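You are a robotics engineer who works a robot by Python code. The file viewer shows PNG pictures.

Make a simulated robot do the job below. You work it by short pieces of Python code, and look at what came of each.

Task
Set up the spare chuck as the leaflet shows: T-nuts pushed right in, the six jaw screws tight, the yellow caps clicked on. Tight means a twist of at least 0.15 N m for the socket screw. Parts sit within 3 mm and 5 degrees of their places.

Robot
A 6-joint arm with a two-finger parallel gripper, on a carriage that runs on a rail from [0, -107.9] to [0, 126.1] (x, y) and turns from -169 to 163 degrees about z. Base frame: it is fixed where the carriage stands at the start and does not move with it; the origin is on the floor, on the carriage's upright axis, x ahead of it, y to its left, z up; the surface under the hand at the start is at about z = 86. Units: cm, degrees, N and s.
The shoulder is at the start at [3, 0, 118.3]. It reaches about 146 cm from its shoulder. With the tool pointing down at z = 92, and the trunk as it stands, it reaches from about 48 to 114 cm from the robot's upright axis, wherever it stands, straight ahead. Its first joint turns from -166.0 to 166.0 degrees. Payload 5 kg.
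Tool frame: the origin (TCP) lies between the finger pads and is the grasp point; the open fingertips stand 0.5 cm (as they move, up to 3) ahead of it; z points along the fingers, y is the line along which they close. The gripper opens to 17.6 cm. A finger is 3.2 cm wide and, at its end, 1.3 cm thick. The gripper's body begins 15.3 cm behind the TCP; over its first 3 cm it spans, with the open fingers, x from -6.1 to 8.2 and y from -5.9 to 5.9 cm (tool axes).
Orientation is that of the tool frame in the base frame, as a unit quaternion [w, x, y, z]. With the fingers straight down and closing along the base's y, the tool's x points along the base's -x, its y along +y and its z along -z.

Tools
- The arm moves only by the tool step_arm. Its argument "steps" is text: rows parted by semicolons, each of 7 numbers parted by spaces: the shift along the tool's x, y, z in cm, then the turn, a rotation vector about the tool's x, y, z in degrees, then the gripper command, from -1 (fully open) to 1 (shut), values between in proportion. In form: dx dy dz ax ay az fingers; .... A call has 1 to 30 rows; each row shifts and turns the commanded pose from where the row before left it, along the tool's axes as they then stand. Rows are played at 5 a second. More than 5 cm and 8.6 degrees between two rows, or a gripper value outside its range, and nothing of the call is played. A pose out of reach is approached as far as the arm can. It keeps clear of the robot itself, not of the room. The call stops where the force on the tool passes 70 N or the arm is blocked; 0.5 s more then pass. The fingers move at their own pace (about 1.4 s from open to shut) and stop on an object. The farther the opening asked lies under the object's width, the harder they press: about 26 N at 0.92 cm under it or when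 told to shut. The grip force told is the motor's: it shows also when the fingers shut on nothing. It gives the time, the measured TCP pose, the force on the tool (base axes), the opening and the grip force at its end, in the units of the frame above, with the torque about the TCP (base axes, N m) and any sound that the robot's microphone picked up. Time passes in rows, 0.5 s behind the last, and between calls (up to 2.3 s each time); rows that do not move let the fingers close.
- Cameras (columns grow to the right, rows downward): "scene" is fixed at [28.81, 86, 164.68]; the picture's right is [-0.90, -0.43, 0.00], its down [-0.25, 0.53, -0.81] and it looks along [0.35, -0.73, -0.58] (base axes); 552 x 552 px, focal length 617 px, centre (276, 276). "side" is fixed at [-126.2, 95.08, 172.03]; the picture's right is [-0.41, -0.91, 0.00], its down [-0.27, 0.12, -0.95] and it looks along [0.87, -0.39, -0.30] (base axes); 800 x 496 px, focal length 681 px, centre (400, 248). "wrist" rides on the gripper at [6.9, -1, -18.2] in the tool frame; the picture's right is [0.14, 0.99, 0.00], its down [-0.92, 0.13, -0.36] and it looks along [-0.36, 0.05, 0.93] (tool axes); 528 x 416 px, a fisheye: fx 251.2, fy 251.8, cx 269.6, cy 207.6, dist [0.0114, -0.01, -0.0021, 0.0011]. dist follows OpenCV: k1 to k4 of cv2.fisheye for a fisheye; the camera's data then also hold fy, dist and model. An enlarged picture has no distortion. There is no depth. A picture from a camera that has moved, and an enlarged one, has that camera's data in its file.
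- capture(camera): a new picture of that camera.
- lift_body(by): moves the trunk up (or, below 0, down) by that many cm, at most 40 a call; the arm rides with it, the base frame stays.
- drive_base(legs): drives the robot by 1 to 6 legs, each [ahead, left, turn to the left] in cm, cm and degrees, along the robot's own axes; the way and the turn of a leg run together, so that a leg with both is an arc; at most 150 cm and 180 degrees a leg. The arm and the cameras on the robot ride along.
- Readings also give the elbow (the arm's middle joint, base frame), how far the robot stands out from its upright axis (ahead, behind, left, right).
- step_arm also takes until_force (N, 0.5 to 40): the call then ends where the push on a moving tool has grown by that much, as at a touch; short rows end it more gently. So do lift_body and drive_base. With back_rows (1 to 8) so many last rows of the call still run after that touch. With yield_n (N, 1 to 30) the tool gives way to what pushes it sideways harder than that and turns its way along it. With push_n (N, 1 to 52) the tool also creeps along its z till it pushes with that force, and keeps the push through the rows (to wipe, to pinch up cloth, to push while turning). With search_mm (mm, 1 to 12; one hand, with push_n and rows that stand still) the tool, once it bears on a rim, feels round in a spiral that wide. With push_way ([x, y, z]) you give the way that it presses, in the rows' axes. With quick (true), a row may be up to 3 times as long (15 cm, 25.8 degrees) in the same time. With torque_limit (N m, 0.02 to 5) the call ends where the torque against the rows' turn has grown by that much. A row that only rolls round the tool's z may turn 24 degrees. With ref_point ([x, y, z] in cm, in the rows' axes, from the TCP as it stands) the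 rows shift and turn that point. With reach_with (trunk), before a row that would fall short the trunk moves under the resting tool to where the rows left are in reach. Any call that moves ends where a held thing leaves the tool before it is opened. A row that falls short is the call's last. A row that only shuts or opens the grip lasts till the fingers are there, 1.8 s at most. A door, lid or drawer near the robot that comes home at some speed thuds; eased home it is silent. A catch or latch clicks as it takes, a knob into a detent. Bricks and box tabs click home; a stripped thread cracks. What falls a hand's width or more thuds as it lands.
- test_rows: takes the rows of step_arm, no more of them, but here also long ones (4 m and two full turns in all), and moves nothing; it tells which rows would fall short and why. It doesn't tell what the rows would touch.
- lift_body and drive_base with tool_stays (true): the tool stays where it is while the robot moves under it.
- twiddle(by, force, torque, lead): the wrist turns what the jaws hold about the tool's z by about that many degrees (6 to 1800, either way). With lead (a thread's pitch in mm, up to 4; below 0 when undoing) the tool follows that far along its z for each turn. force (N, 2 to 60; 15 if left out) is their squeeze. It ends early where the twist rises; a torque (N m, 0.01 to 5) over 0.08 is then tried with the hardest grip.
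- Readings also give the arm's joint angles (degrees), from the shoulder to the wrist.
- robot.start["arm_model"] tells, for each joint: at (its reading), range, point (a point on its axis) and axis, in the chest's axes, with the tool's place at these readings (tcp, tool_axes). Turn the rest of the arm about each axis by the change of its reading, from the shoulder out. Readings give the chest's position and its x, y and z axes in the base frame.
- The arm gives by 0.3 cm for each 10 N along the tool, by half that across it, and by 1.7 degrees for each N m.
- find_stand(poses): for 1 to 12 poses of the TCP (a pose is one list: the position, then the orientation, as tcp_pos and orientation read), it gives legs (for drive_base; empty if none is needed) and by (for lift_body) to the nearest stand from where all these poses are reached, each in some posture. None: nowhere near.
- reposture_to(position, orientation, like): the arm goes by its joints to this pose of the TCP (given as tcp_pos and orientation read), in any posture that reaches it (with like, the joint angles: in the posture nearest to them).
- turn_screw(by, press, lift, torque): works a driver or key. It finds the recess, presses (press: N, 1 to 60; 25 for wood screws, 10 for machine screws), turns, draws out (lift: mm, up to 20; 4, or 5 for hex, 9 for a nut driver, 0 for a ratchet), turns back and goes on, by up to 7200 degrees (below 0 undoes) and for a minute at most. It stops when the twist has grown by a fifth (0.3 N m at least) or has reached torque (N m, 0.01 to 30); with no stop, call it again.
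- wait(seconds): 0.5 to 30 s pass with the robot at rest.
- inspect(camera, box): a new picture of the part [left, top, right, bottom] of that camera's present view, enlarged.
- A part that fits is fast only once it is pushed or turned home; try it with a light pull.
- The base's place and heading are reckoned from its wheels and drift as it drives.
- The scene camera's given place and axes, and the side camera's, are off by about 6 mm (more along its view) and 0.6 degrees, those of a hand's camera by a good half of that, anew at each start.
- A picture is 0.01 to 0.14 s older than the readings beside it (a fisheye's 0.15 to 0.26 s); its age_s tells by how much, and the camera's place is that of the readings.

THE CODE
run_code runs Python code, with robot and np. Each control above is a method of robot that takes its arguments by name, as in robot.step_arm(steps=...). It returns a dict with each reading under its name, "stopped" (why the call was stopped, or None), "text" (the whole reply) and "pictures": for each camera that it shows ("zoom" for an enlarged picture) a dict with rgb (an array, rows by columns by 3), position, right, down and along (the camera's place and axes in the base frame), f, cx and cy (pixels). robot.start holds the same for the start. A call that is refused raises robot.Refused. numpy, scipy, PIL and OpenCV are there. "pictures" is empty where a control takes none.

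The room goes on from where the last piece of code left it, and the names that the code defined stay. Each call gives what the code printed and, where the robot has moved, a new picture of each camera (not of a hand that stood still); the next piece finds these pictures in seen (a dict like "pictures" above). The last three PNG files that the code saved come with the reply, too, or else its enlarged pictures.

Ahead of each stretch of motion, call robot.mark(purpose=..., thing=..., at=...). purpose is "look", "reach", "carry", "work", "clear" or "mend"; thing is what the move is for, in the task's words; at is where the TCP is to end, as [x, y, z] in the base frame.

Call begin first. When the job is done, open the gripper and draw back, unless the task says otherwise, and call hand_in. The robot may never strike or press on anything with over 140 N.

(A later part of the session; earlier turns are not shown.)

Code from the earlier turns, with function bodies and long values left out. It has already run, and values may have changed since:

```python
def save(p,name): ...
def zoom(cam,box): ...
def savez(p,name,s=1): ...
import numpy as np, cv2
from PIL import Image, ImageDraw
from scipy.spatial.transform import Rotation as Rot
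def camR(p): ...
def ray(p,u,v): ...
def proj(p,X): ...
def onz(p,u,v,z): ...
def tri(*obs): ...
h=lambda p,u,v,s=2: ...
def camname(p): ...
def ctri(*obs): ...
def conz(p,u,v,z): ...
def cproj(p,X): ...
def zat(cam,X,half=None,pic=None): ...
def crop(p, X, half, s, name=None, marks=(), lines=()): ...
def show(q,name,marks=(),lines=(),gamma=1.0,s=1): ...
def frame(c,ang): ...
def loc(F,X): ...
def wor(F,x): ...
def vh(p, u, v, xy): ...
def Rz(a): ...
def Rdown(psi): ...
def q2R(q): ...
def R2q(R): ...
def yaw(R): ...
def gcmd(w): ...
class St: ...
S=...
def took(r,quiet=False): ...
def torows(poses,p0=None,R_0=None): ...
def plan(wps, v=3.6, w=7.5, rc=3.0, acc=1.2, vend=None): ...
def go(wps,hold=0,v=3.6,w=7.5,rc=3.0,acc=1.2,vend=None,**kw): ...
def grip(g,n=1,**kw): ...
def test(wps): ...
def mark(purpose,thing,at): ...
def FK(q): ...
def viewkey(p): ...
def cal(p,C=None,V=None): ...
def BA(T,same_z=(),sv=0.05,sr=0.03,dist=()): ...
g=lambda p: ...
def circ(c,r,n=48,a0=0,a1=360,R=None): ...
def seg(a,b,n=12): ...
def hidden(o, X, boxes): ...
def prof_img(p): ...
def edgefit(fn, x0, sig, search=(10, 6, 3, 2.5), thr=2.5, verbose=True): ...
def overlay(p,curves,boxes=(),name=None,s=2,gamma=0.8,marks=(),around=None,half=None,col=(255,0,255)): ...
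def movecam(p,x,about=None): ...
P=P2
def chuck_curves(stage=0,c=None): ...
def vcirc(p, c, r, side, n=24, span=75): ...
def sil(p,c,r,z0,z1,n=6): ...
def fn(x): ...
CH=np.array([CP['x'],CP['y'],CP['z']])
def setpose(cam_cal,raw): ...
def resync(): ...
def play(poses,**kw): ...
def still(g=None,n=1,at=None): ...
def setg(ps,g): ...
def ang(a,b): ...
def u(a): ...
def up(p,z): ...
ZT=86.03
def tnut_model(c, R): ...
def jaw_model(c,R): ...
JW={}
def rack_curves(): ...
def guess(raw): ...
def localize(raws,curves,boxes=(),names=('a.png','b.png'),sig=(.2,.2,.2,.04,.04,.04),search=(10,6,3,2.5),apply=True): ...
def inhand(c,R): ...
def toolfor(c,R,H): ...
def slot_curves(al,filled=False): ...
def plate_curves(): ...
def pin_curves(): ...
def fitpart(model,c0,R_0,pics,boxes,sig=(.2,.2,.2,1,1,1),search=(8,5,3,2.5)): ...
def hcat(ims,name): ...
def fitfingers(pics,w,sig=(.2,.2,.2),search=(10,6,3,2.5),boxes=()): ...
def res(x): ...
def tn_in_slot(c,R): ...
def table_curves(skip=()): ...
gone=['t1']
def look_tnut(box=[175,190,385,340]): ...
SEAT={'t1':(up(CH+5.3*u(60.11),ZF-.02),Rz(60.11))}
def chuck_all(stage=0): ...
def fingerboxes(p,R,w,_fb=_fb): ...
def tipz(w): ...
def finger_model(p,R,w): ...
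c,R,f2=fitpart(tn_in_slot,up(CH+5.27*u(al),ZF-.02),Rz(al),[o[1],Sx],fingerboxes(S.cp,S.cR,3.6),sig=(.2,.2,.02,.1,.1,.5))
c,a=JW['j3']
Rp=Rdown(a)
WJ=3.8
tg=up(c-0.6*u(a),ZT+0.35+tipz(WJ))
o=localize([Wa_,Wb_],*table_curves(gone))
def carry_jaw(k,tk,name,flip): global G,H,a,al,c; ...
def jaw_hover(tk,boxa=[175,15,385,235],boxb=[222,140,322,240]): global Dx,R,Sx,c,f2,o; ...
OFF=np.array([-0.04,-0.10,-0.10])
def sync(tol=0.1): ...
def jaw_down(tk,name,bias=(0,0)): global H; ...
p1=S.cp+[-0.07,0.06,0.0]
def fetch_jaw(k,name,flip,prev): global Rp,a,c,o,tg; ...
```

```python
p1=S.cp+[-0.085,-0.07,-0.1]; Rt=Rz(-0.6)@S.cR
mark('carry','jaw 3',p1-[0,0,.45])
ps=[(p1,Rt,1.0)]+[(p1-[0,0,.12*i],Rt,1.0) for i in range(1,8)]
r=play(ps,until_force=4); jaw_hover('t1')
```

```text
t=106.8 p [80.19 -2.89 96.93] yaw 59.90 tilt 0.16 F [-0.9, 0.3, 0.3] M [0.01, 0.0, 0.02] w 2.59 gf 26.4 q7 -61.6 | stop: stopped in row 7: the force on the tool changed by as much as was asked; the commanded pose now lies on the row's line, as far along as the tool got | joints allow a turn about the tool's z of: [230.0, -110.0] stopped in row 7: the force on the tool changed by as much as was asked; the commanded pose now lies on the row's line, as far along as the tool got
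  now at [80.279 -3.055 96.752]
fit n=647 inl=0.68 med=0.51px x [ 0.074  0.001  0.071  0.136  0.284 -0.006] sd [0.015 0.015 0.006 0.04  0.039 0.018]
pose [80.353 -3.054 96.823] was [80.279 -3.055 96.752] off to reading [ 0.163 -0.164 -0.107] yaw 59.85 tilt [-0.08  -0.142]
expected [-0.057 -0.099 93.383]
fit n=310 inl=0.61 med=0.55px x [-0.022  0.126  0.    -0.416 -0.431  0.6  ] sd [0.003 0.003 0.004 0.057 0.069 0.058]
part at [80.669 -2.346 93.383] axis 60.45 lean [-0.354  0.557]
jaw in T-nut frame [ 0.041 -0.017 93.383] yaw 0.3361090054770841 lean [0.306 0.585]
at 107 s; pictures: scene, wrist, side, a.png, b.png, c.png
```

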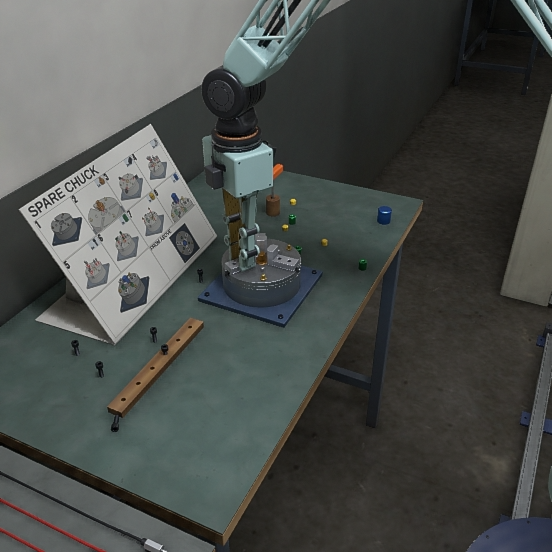

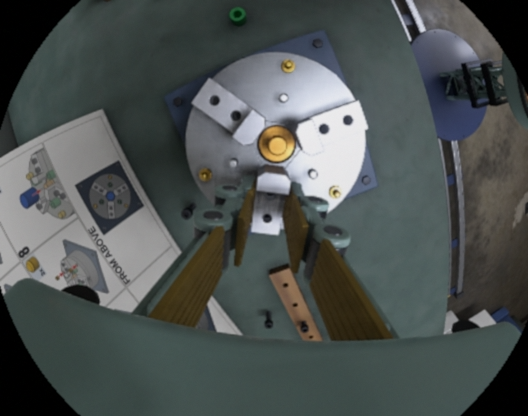

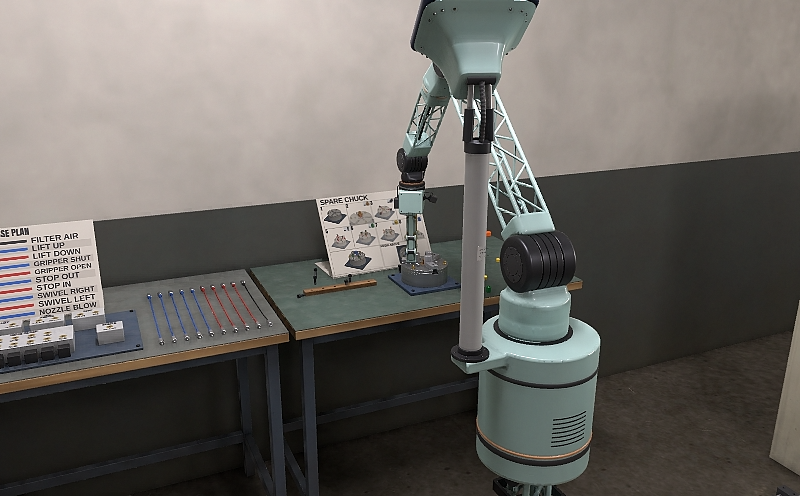

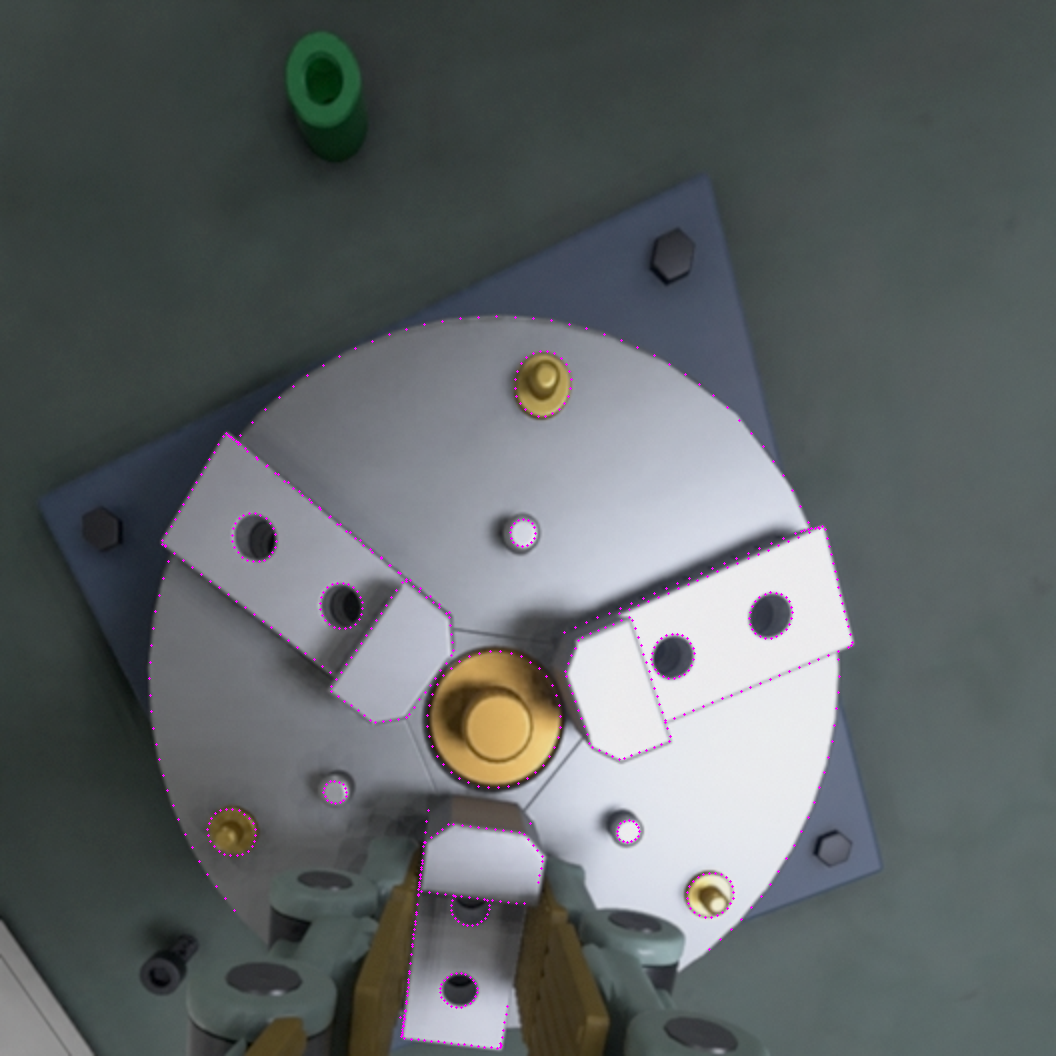

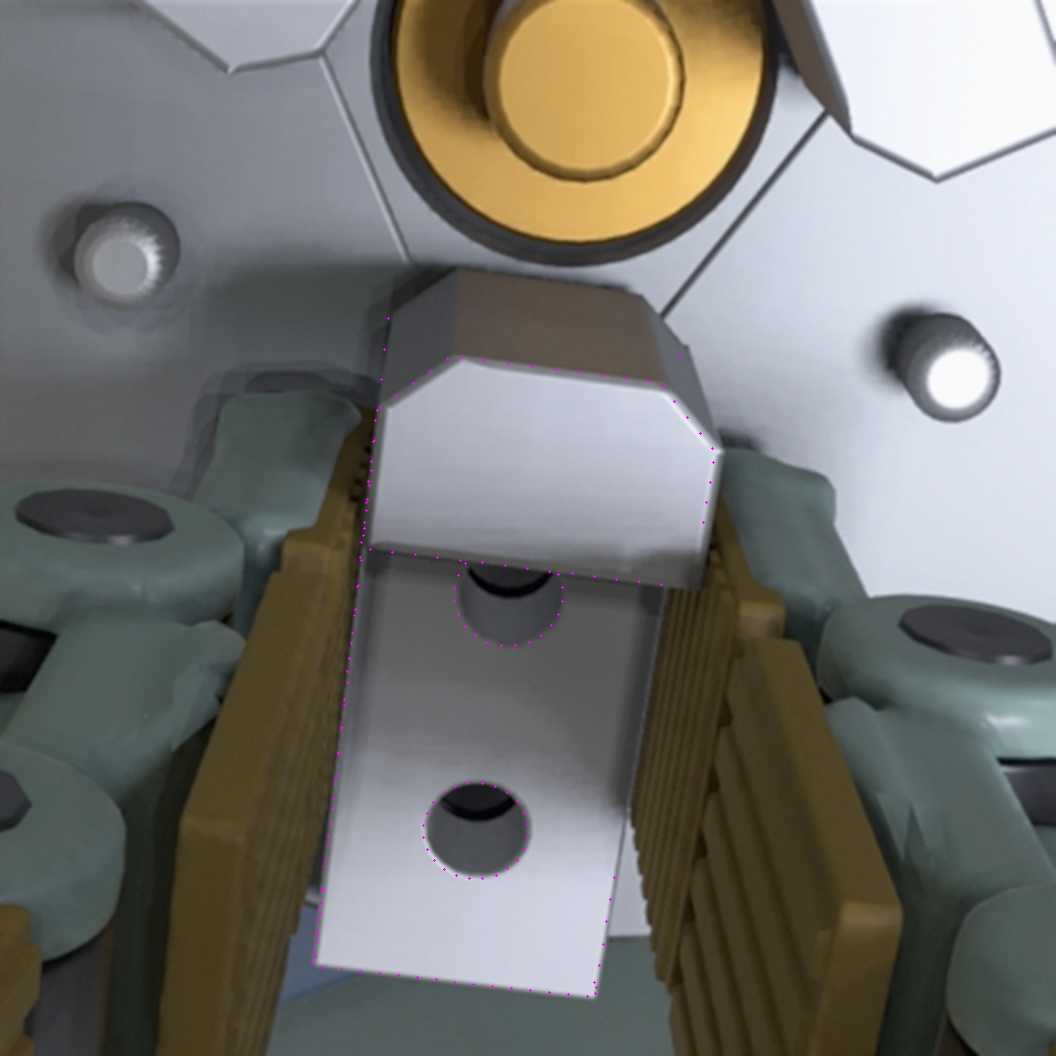

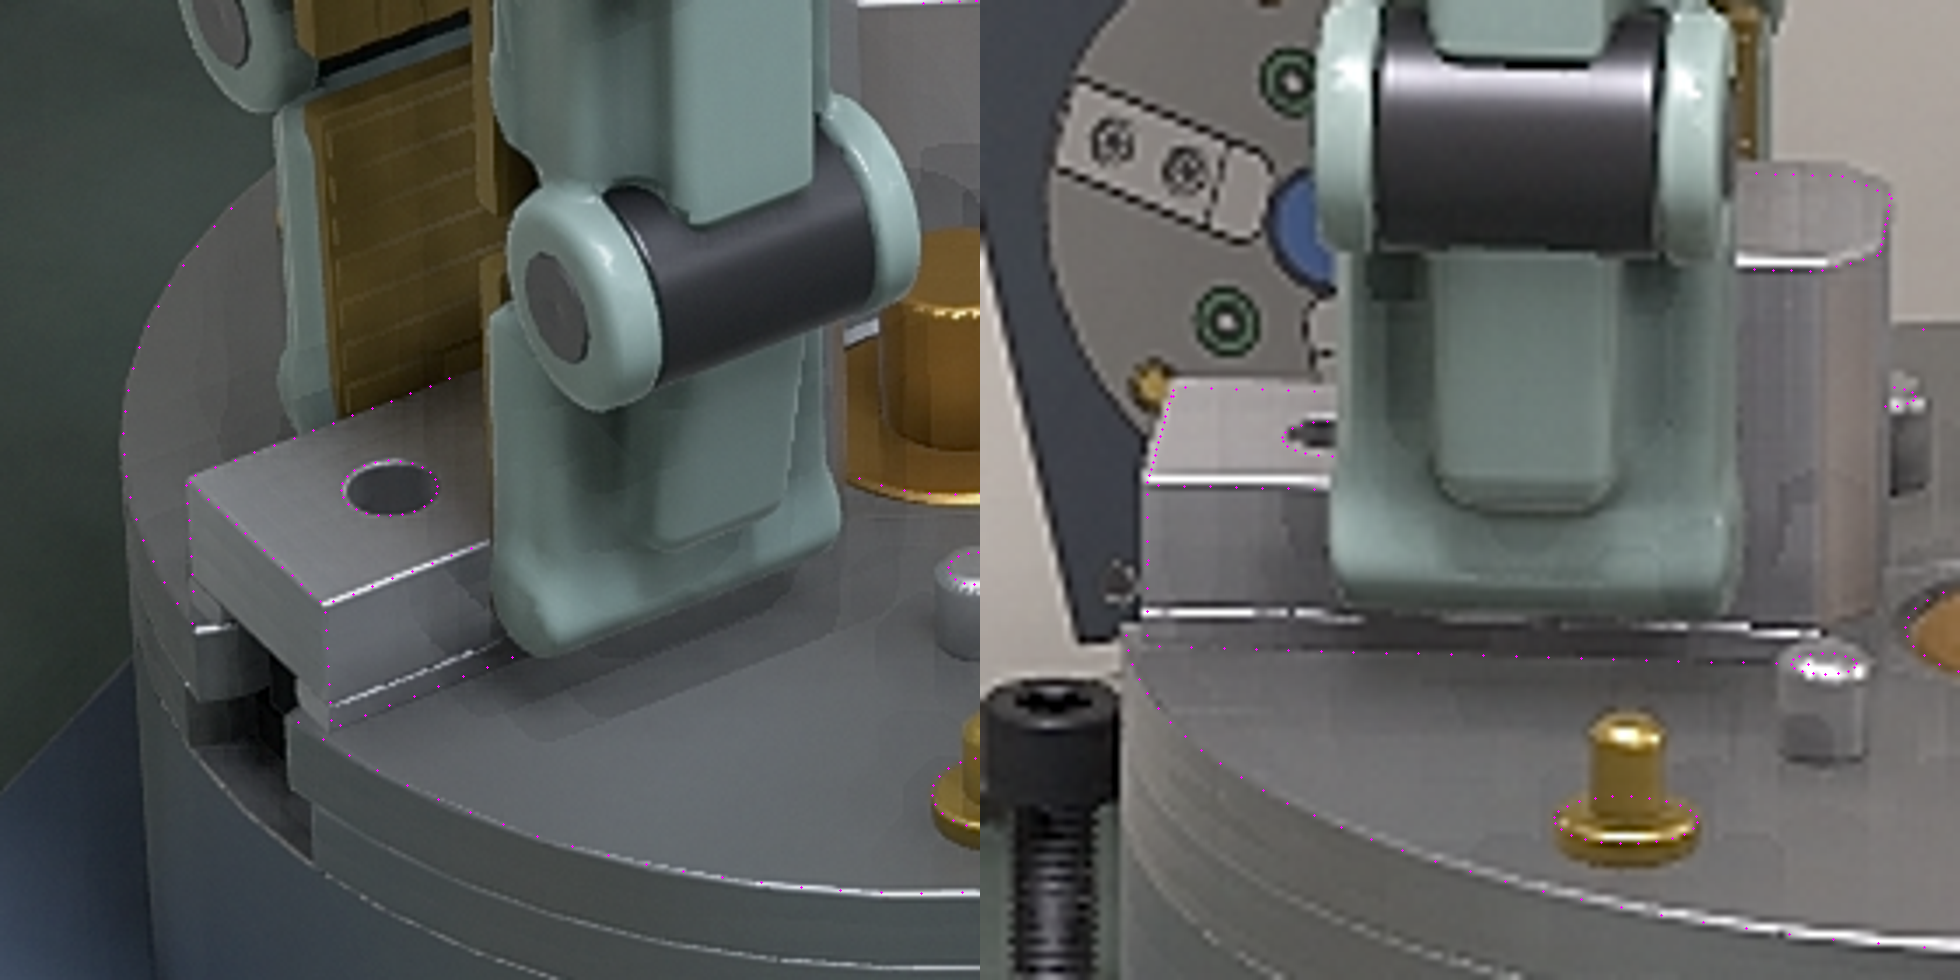

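```python
SEAT['j2']=(up(c,93.40),Rz(ang([0,0,0],R[:,0]))); gone.append('j2')
lib5=r'''
def hidden(o,X,boxes):
    hid=np.zeros(len(X),bool); L=np.linalg.norm(X-o,axis=1)
    for b in boxes:
        c,R=b[0],b[1]; ol=(o-c)@R; d=(X-o)@R; d=np.where(np.abs(d)<1e-9,1e-9,d)
        if len(b)==3:
            h=np.asarray(b[2]); t1=(-h-ol)/d; t2=(h-ol)/d
            tn=np.minimum(t1,t2).max(1); tf=np.maximum(t1,t2).min(1)
        else:
            r,z0,z1=b[2:]; A=(d[:,:2]**2).sum(1); B=d[:,:2]@ol[:2]; Cq=ol[:2]@ol[:2]-r*r; D=B*B-A*Cq
            sq=np.sqrt(np.maximum(D,0)); a1=(-B-sq)/A; a2=(-B+sq)/A; a2=np.where(D>0,a2,a1-1)
            b1=(z0-ol[2])/d[:,2]; b2=(z1-ol[2])/d[:,2]
            tn=np.maximum(a1,np.minimum(b1,b2)); tf=np.minimum(a2,np.maximum(b1,b2))
        hid|=(tn<tf)&(tn<1-0.03/L)&(tf>0)
    return hid
def cyl_model(spec,c,R,cam):
    segs,rings=spec; o=(cam-c)@R; a=np.arctan2(o[1],o[0]); dist=np.hypot(o[0],o[1]); L=[]; B=[]
    for r,z0,z1 in segs:
        for s in (-1,1):
            b=a+s*np.arccos(min(1,r/dist)); q=[r*np.cos(b),r*np.sin(b)]
            L.append(c+seg([*q,z0+.06],[*q,z1-.06],max(3,int((z1-z0)/0.15)))@R.T)
        B.append((c,R,r-0.035,z0+.02,z1-.02))
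    for r,z in rings: L.append(c+circ([0,0,z],r,max(16,int(r*50)))@R.T)
    return L,B
def fitcyl(spec,c0,R_0,pics,boxes,sig=(.15,.15,.15,1,1),search=(8,5,3,2.5),verbose=True):
    for p in pics: prof_img(p)
    def pose(x): return c0+x[:3], R_0@Rot.from_rotvec(np.radians([x[3],x[4],0])).as_matrix()
    def fn(x):
        c,R=pose(x); out=[]
        for p in pics:
            L,B=cyl_model(spec,c,R,p['position']); out.append((p,L,B+list(boxes)))
        return out
    x=edgefit(fn,np.zeros(5),sig,search=search,verbose=verbose); c,R=pose(x)
    if verbose: print('cyl at',c,'axis lean',np.degrees(R[:2,2]))
    return c,R,fn(x)
# origin: middle of the head's top face, z up out of the head
SCREW=([(0.65,-0.8,0),(0.39,-3.12,-0.8)],[(0.635,-0.02),(0.64,-0.79),(0.36,-3.09),(0.35,0)])
'''
open('lib5.py','w').write(lib5); exec(lib5)
def axR(z):
    z=np.asarray(z,float); z/=np.linalg.norm(z); x=np.cross([0,0,1.],z); 
    if np.linalg.norm(x)<1e-6: return np.eye(3)
    x/=np.linalg.norm(x); return np.stack([x,np.cross(z,x),z],1)
SC={}; ims=[]
for k in ('s_d','s_a','s_rack','s_b','s_c'):
    pics=[cal(zat(cam,P[k])) for cam in ('scene','side')]
    bx=[(np.array([83.95,22.5,86.7]),np.eye(3),[1.3,12.6,0.7]),(up(CH,86.6),np.eye(3),[9.9,9.9,.6]),(up(CH,0),np.eye(3),8.2,87,93.3)]
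    c_,R_,f=fitcyl(SCREW,P[k],np.eye(3),pics,bx,sig=(.1,.1,.05,.05,.05) if k!='s_rack' else (.1,.1,.05,1,1),search=(4,3,2.5)); SC[k]=(c_,R_)
    ims.append(overlay(*f[0],around=c_-[0,0,1.5],half=60,s=3,gamma=.6))
hcat(ims,'a.png')
pics=[cal(zat(cam,P['s_lie'])) for cam in ('scene','side')]
c_,R_,f=fitcyl(SCREW,P['s_lie'],axR(u(123)+[0,0,.1]),pics,bx,sig=(.1,.1,.05,6,6),search=(10,6,4,3,2.5)); SC['s_lie']=(c_,R_); print(R_[:,2],ang([0,0,0],R_[:,2]),c_-3.12*R_[:,2])
hcat([overlay(*f[0],around=c_-1.5*R_[:,2],half=90,s=5,gamma=.6),overlay(*f[1],around=c_-1.5*R_[:,2],half=45,s=10,gamma=.6)],'b.png')
Sl=zoom('scene',[10,190,130,350]); Dl2=zoom('side',[300,190,420,285]); hcat([Image.fromarray(Sl['rgb']),Image.fromarray(Dl2['rgb'])],'c.png')
```

```text
fit n=216 inl=0.72 med=0.25px x [-0.035  0.058  0.012 -0.015 -0.012] sd [0.007 0.008 0.007 0.049 0.048]
cyl at [90.807 -3.053 89.195] axis lean [-0.012  0.015]
fit n=214 inl=0.80 med=0.26px x [-0.008  0.027 -0.004 -0.002 -0.016] sd [0.006 0.006 0.007 0.048 0.048]
cyl at [88.62  17.273 89.176] axis lean [-0.016  0.002]
fit n=172 inl=0.84 med=0.27px x [-0.023  0.05   0.016 -0.106  0.093] sd [0.007 0.007 0.008 0.338 0.354]
cyl at [83.933 20.427 89.172] axis lean [0.093 0.106]
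fit n=226 inl=0.83 med=0.26px x [-0.012  0.043 -0.011  0.008 -0.014] sd [0.007 0.006 0.007 0.047 0.048]
cyl at [91.805 29.214 89.172] axis lean [-0.014 -0.008]
fit n=226 inl=0.81 med=0.25px x [ 0.009  0.015 -0.004 -0.015 -0.012] sd [0.008 0.006 0.007 0.047 0.048]
cyl at [99.543 26.607 89.178] axis lean [-0.012  0.015]
fit n=216 inl=0.79 med=0.26px x [-0.     0.021 -0.035 -2.126 -0.889] sd [0.006 0.005 0.007 0.167 0.121]
cyl at [81.671 38.42  86.71 ] axis lean [-30.165  48.082]
[-0.526  0.839  0.136] 122.10236250882531 [83.313 35.802 86.285]
at 107 s; pictures: a.png, b.png, c.png
```

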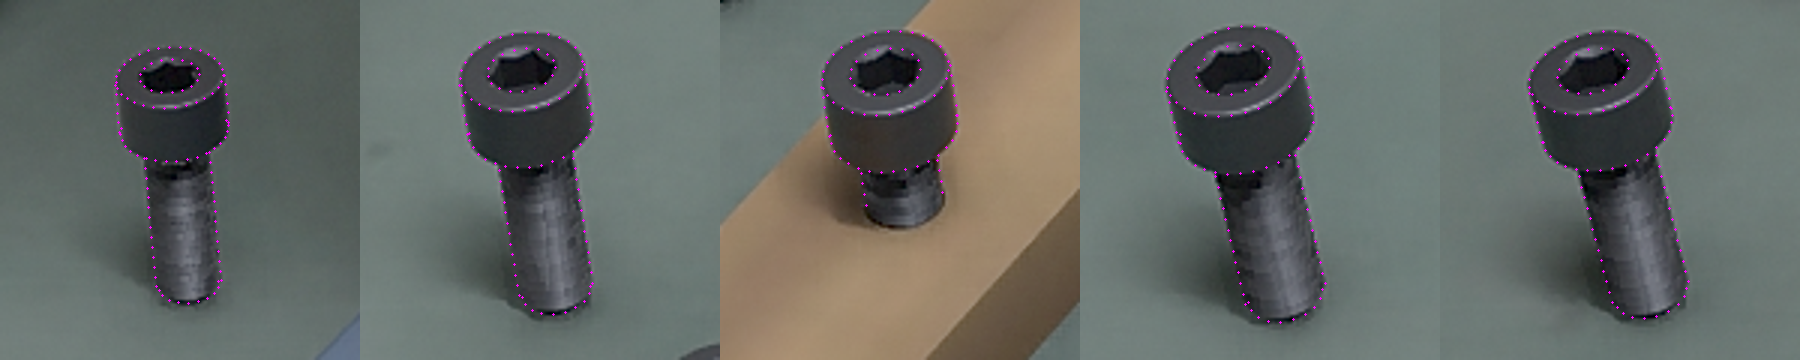

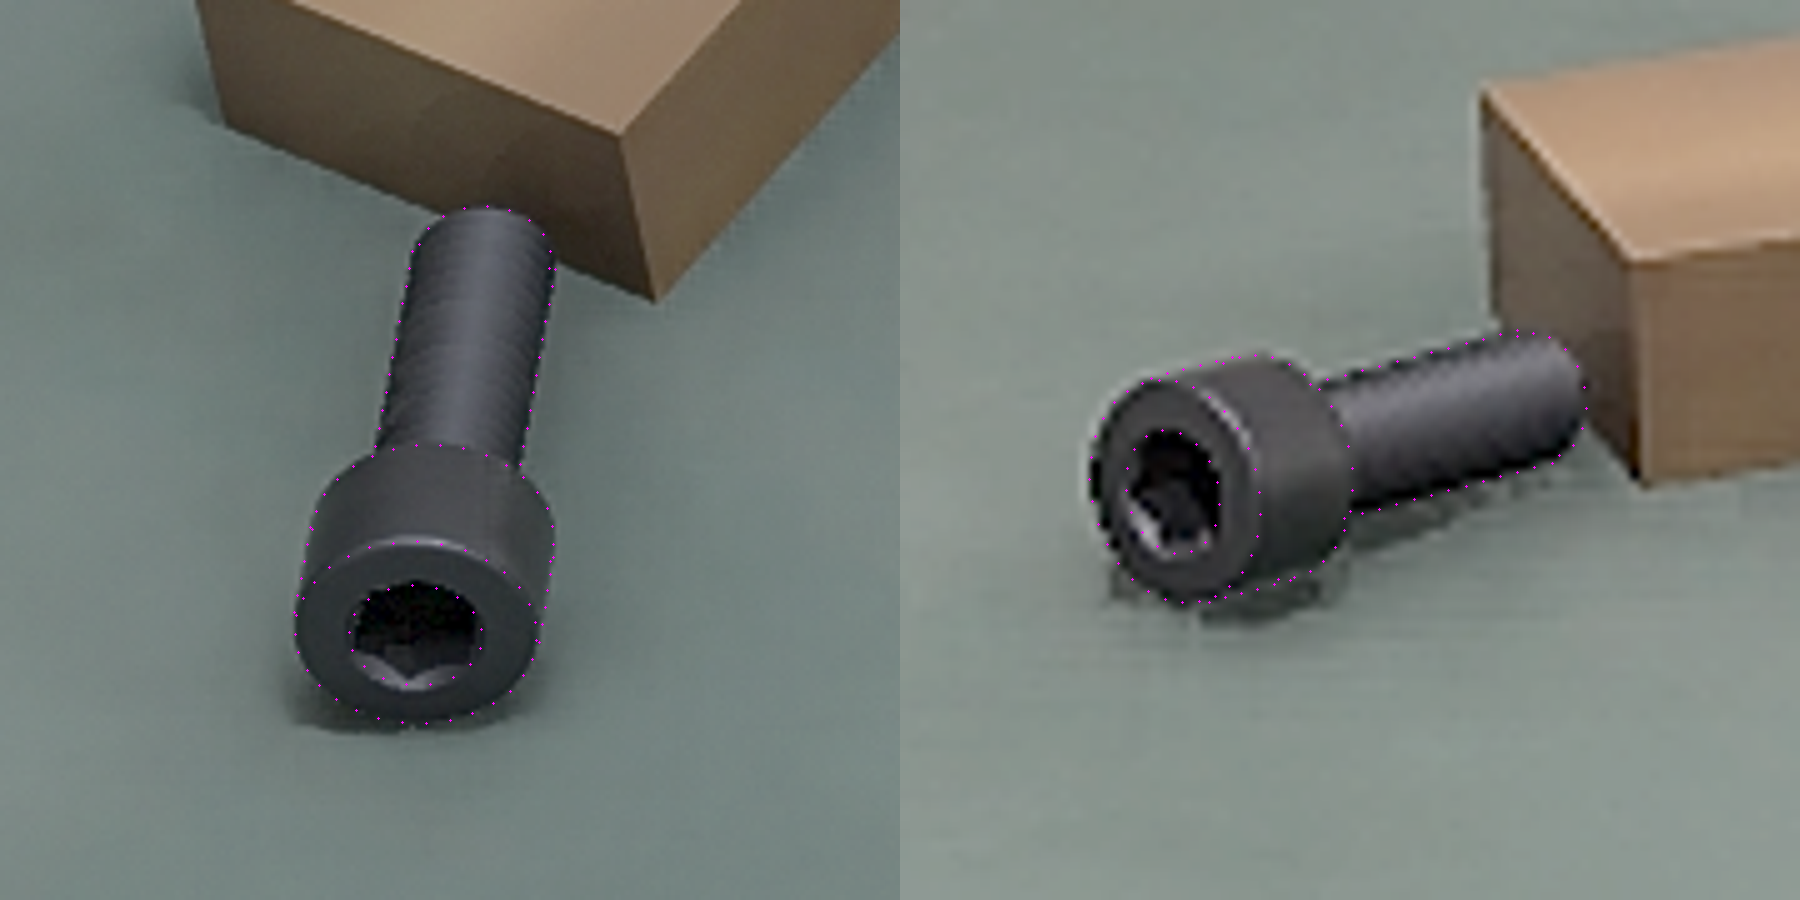

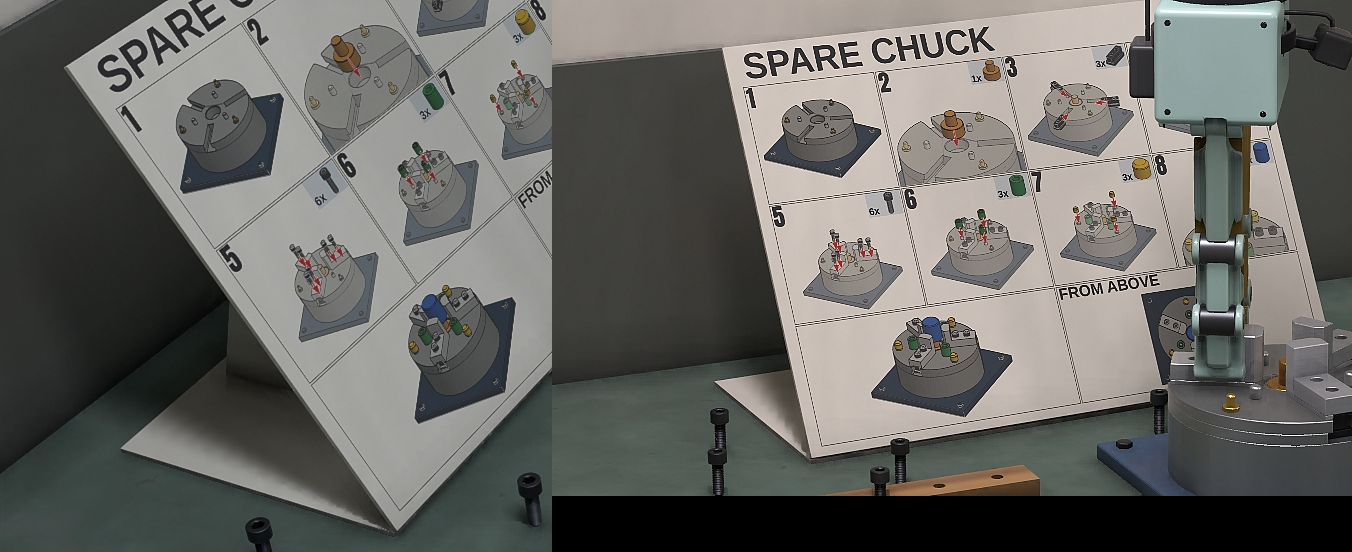

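```python
import inspect as _i
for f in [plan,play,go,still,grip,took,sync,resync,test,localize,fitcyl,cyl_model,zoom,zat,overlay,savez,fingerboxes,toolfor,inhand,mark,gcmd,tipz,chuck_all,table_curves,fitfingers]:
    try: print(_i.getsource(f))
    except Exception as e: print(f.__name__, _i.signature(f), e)
print(S.cp,S.p,yaw(S.cR),S.g,S.off)
print(SCREW)
print({k:(np.round(v[0],2)) for k,v in SC.items()})
print(S.last.keys())
```

```text
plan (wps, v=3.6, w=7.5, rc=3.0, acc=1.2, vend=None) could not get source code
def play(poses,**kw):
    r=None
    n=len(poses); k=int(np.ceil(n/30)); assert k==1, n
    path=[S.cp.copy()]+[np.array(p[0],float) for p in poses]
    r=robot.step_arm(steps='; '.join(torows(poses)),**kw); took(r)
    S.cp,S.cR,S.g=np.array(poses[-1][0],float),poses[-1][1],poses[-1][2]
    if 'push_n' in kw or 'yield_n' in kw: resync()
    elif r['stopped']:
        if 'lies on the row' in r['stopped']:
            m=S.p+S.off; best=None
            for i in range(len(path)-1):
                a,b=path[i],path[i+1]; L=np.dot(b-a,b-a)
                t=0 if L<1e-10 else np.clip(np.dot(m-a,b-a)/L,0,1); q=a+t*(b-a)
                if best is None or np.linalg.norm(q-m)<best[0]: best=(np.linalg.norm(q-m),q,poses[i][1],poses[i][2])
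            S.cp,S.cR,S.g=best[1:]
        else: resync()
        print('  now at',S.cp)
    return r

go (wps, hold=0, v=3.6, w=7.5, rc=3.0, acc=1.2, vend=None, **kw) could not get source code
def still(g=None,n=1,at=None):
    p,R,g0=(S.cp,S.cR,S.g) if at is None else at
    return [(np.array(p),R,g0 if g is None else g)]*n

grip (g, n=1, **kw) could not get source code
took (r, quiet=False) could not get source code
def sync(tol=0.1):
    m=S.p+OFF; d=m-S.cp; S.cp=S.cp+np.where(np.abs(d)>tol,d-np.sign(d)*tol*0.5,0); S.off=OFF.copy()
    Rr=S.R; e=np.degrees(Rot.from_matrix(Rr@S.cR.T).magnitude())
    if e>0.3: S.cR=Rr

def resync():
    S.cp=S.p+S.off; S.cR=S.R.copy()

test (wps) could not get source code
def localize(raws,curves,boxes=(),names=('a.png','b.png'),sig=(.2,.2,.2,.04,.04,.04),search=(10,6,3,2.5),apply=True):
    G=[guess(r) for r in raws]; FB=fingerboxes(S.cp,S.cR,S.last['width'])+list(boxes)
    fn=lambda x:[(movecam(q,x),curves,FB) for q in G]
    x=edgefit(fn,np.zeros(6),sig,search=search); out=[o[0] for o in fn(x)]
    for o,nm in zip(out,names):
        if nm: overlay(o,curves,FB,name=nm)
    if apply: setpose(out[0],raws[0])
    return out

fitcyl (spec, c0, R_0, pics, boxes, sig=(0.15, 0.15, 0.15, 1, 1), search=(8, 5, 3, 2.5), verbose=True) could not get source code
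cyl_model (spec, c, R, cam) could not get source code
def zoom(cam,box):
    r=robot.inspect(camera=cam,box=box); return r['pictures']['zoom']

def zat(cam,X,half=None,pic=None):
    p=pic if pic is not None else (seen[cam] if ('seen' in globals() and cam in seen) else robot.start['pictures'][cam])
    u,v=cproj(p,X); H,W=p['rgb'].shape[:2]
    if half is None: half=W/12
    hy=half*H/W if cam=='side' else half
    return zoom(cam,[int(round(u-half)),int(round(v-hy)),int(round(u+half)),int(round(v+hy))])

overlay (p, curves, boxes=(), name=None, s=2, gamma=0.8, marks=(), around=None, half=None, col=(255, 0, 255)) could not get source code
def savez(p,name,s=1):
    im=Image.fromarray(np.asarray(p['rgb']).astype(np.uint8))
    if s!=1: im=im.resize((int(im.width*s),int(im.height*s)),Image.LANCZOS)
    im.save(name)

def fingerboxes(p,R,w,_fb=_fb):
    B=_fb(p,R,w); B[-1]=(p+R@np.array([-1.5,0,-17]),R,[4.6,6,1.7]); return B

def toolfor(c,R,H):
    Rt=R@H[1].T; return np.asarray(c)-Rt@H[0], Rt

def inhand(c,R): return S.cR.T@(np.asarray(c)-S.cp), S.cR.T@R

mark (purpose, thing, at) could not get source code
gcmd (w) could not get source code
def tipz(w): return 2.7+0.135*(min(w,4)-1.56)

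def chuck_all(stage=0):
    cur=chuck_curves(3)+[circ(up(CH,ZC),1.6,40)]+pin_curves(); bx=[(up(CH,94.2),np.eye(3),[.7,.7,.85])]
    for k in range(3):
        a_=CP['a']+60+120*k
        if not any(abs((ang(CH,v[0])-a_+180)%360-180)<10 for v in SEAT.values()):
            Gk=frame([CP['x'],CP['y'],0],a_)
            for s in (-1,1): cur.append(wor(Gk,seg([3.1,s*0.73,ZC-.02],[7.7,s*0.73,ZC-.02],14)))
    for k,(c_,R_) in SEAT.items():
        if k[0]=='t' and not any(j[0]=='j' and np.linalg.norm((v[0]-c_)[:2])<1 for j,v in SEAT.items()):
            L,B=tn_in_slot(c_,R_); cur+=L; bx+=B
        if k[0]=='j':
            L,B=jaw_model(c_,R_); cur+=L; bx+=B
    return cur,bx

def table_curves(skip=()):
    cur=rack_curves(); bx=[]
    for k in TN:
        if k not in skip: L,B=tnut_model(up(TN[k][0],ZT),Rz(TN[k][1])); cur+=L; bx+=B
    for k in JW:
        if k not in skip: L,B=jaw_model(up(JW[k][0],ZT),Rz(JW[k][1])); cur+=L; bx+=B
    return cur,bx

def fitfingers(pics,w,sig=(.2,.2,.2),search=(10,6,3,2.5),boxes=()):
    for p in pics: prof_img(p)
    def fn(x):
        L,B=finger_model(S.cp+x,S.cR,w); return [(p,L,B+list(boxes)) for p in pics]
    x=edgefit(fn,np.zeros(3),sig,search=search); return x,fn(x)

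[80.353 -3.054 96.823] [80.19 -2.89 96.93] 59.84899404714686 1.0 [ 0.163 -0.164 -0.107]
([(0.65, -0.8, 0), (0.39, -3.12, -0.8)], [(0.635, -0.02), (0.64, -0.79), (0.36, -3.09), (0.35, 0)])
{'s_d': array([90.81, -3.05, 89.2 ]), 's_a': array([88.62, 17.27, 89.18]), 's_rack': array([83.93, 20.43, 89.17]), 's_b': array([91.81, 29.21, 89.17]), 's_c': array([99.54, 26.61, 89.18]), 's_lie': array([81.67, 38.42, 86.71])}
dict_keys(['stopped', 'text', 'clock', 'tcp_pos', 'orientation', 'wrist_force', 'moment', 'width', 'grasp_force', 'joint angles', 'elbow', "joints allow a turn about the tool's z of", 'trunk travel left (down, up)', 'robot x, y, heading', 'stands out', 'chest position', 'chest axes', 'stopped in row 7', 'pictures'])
at 107 s; pictures: none, as the robot has not moved
```

```python
print(S.last['text'])
p=robot.capture(camera='scene')['pictures']['scene']; savez(p,'a.png',2)
p=robot.capture(camera='side')['pictures']['side']; savez(p,'b.png',1.5)
p=robot.capture(camera='wrist')['pictures']['wrist']; savez(p,'c.png',2)
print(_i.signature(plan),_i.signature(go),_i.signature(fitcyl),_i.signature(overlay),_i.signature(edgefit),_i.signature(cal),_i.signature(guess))
for w in [2.5,3.8,1.3,0]: print(w,gcmd(w))
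```

```text
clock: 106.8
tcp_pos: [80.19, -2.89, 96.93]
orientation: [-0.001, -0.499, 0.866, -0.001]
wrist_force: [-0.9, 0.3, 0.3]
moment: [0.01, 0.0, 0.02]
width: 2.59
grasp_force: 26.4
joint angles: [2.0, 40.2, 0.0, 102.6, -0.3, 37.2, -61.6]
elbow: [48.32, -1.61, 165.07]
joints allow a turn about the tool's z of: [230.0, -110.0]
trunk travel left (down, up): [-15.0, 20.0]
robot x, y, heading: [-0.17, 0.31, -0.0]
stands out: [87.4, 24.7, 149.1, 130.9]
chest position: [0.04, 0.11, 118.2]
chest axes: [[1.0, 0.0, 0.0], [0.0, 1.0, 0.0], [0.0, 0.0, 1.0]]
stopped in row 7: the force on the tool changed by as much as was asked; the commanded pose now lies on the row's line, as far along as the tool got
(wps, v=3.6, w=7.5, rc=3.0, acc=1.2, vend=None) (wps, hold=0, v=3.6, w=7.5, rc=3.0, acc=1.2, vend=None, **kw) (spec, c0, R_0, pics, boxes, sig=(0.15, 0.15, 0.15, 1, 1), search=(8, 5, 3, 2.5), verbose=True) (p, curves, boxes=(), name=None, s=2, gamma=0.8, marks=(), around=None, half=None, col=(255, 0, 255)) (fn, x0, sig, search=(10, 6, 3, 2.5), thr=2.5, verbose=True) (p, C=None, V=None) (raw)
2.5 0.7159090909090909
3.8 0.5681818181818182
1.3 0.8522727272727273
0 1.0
at 107 s; pictures: a.png, b.png, c.png
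```

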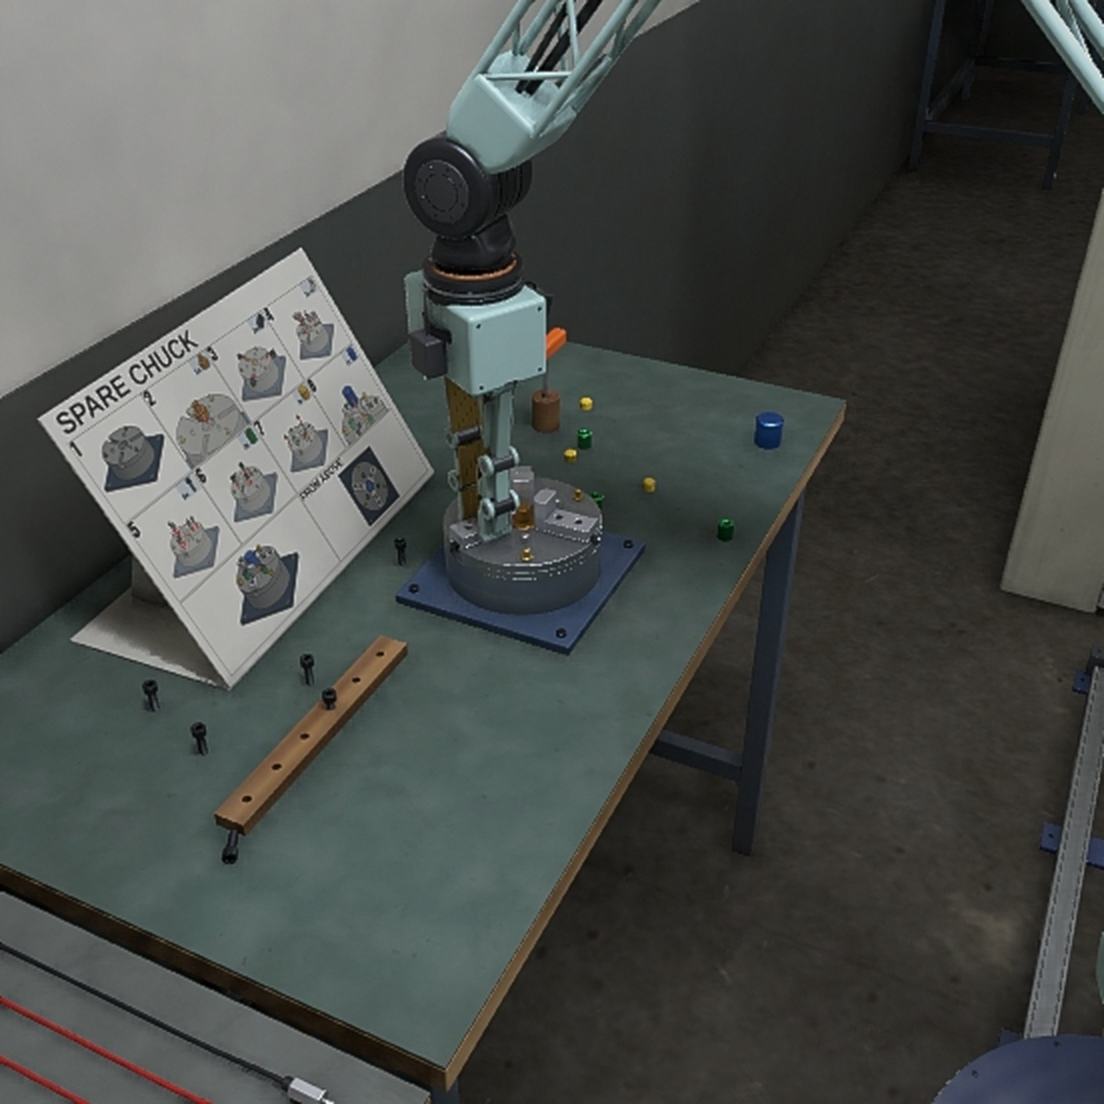

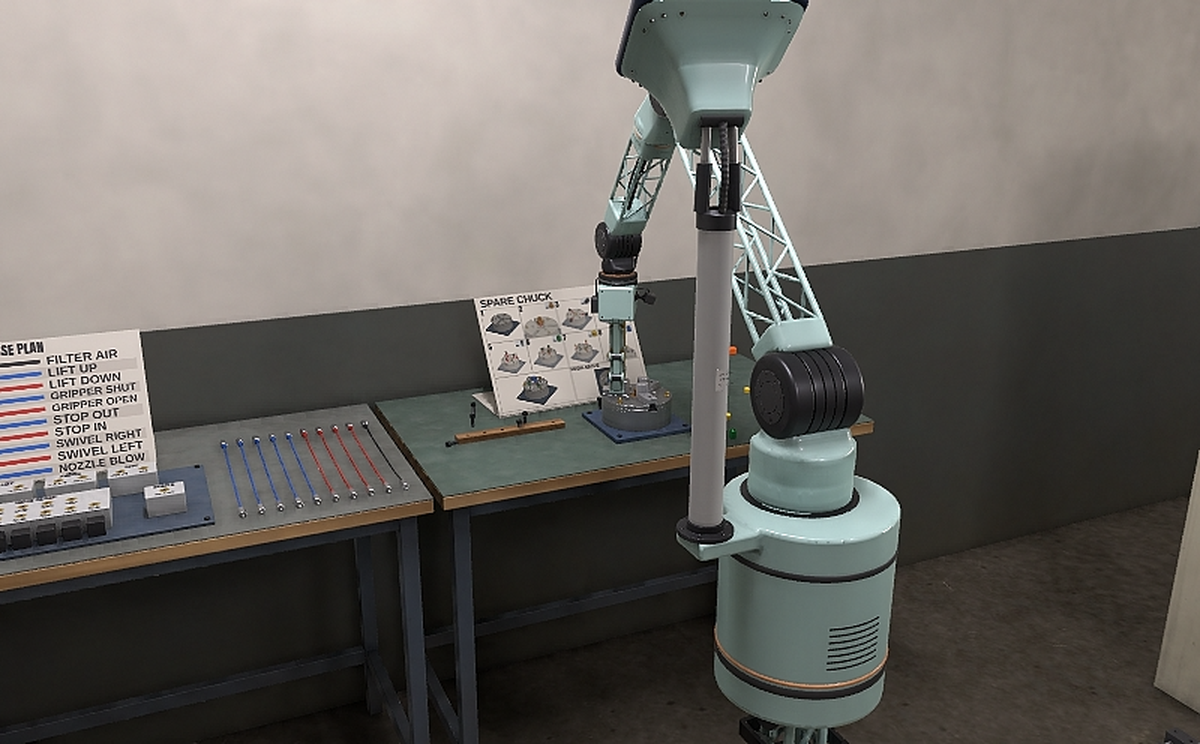

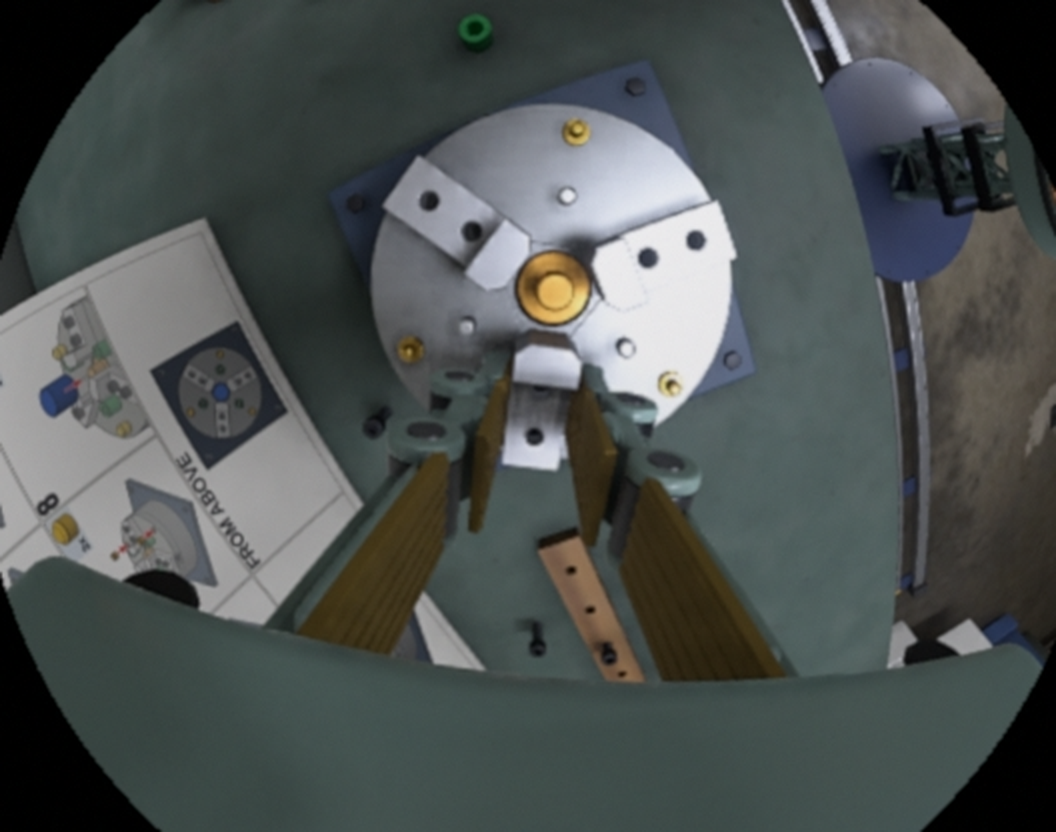

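```python
savez(zoom('scene',[55,215,155,315]),'a.png',1.5)
savez(zoom('scene',[125,170,225,270]),'b.png',1.5)
savez(zoom('scene',[60,305,220,465]),'c.png',1.5)
```

```text
at 107 s; pictures: a.png, b.png, c.png
```

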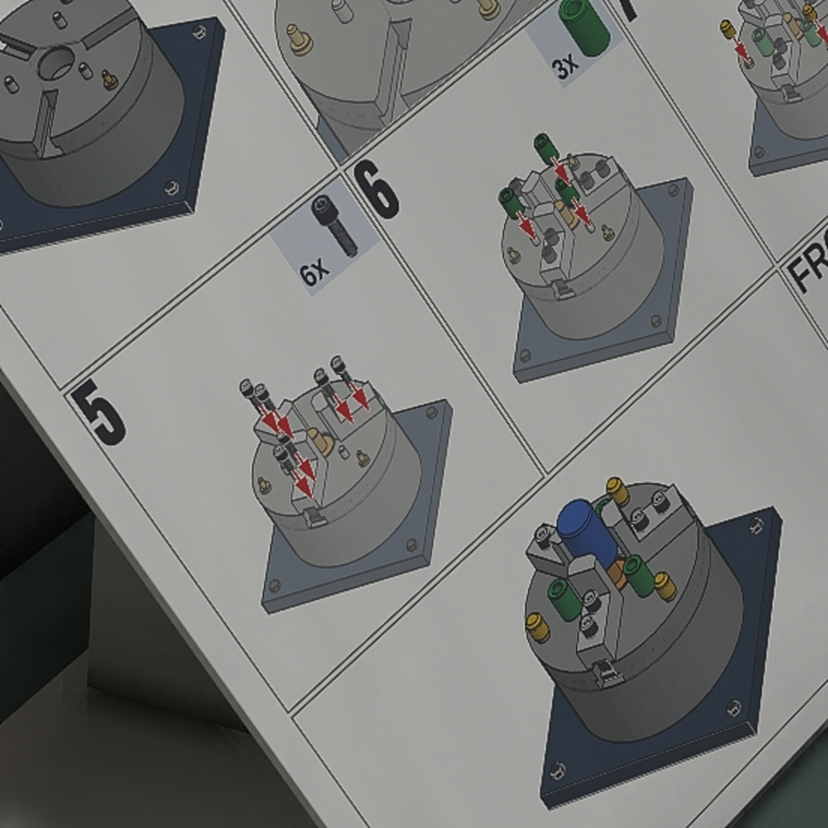

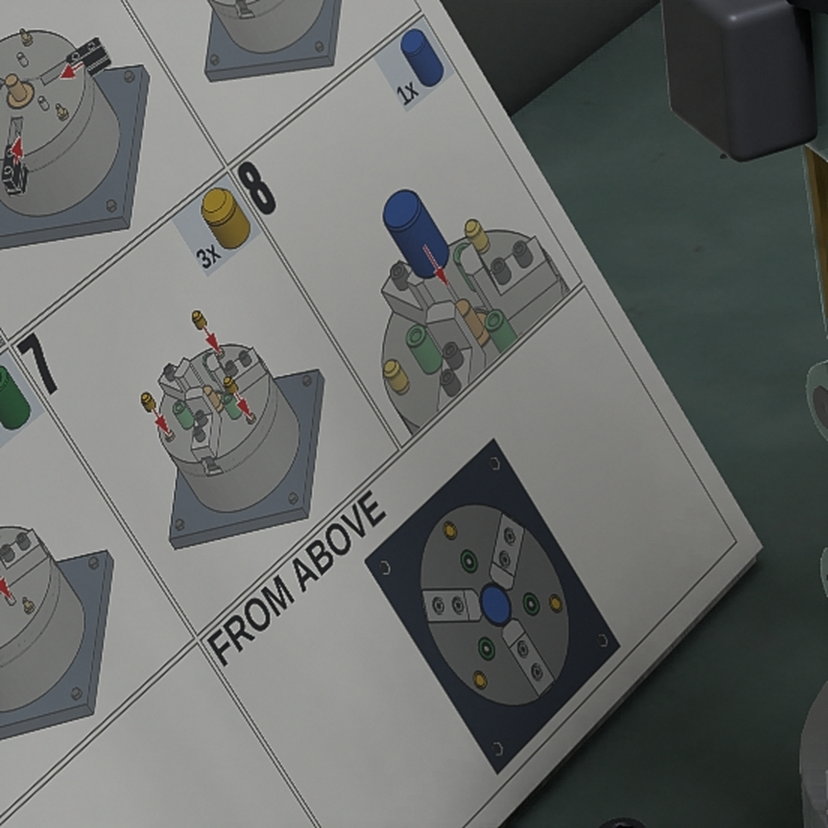

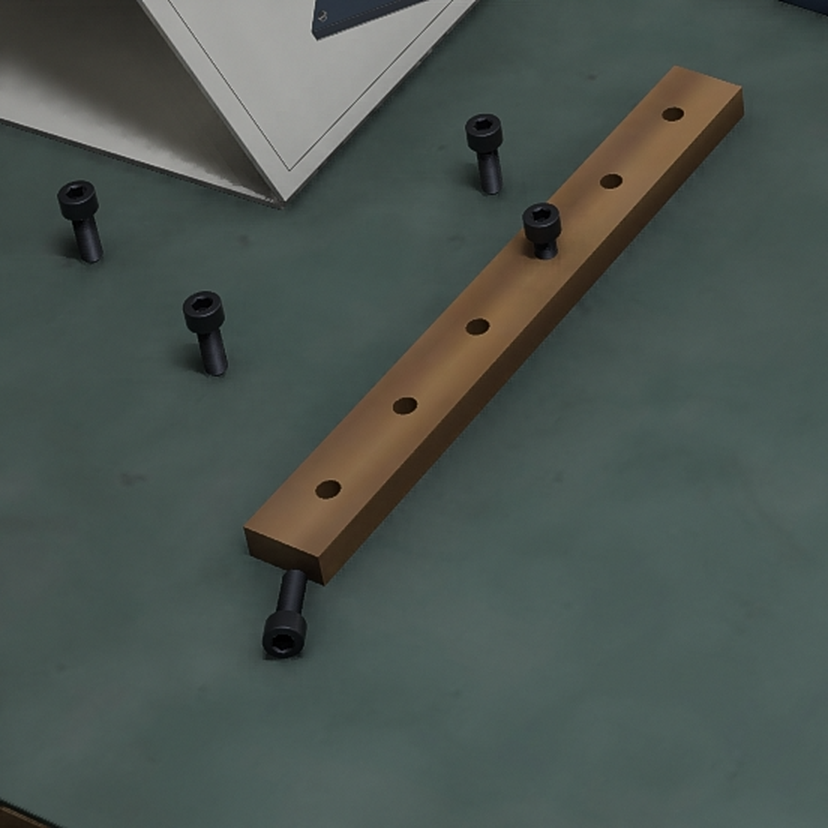

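```python
R60=Rdown(60)
print(R60.round(2))
def scr_tcp(k,R,xo,z): return up(SC[k][0][:2]-xo*R[:2,0],z)
mark('clear','jaw',up(S.cp[:2],101.5))
grip(gcmd(WJ),n=2); print(S.last['width'],S.last['wrist_force'])
sync()
tg=scr_tcp('s_d',R60,1.0,94.2); print(tg)
mark('reach','screw',tg)
p0=S.cp.copy()
poses=plan([(up(p0[:2],102.0),None,None),(up(tg[:2],101.5),R60,gcmd(2.5)),(tg,R60,gcmd(2.5))],rc=2.5)
for q in poses: print(q[0].round(2),round(q[2],2))
r=play(poses+still(n=3,at=poses[-1]))
print(r['stopped'],S.p,S.cp,S.last['width'])
```

```text
[[-0.5  -0.87  0.  ]
 [-0.87  0.5   0.  ]
 [ 0.    0.   -1.  ]]
t=107.5 p [80.17 -2.85 96.92] yaw 59.90 tilt 0.16 F [-0.7, 0.0, -0.2] M [-0.01, 0.0, 0.0] w 3.76 gf 0.2 q7 -61.6 | stop: None | mean force: [-0.14, -0.45, -0.07] joints allow a turn about the tool's z of: [230.0, -110.0]
3.76 [-0.7, 0.0, -0.2]
[91.307 -2.187 94.2  ]
[80.18 -3.   97.57] 0.57
[80.18 -3.   99.37] 0.57
[ 80.93  -2.94 101.45] 0.57
[ 83.6   -2.75 101.85] 0.61
[ 86.79  -2.52 101.7 ] 0.66
[ 89.83  -2.3  101.43] 0.7
[91.26 -2.19 99.6 ] 0.72
[91.31 -2.19 96.76] 0.72
[91.31 -2.19 94.95] 0.72
[91.31 -2.19 94.2 ] 0.72
t=110.2 p [91.41 -2.19 94.38] yaw 59.75 tilt 0.26 F [0.5, -0.1, -1.3] M [-0.02, -0.05, 0.01] w 2.49 gf 0.2 q7 -61.5 | stop: None | mean force: [0.2, 0.31, -0.49] joints allow a turn about the tool's z of: [230.0, -110.0]
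None [91.41 -2.19 94.38] [91.307 -2.187 94.2  ] 2.49
at 110 s; pictures: scene, wrist, side
```

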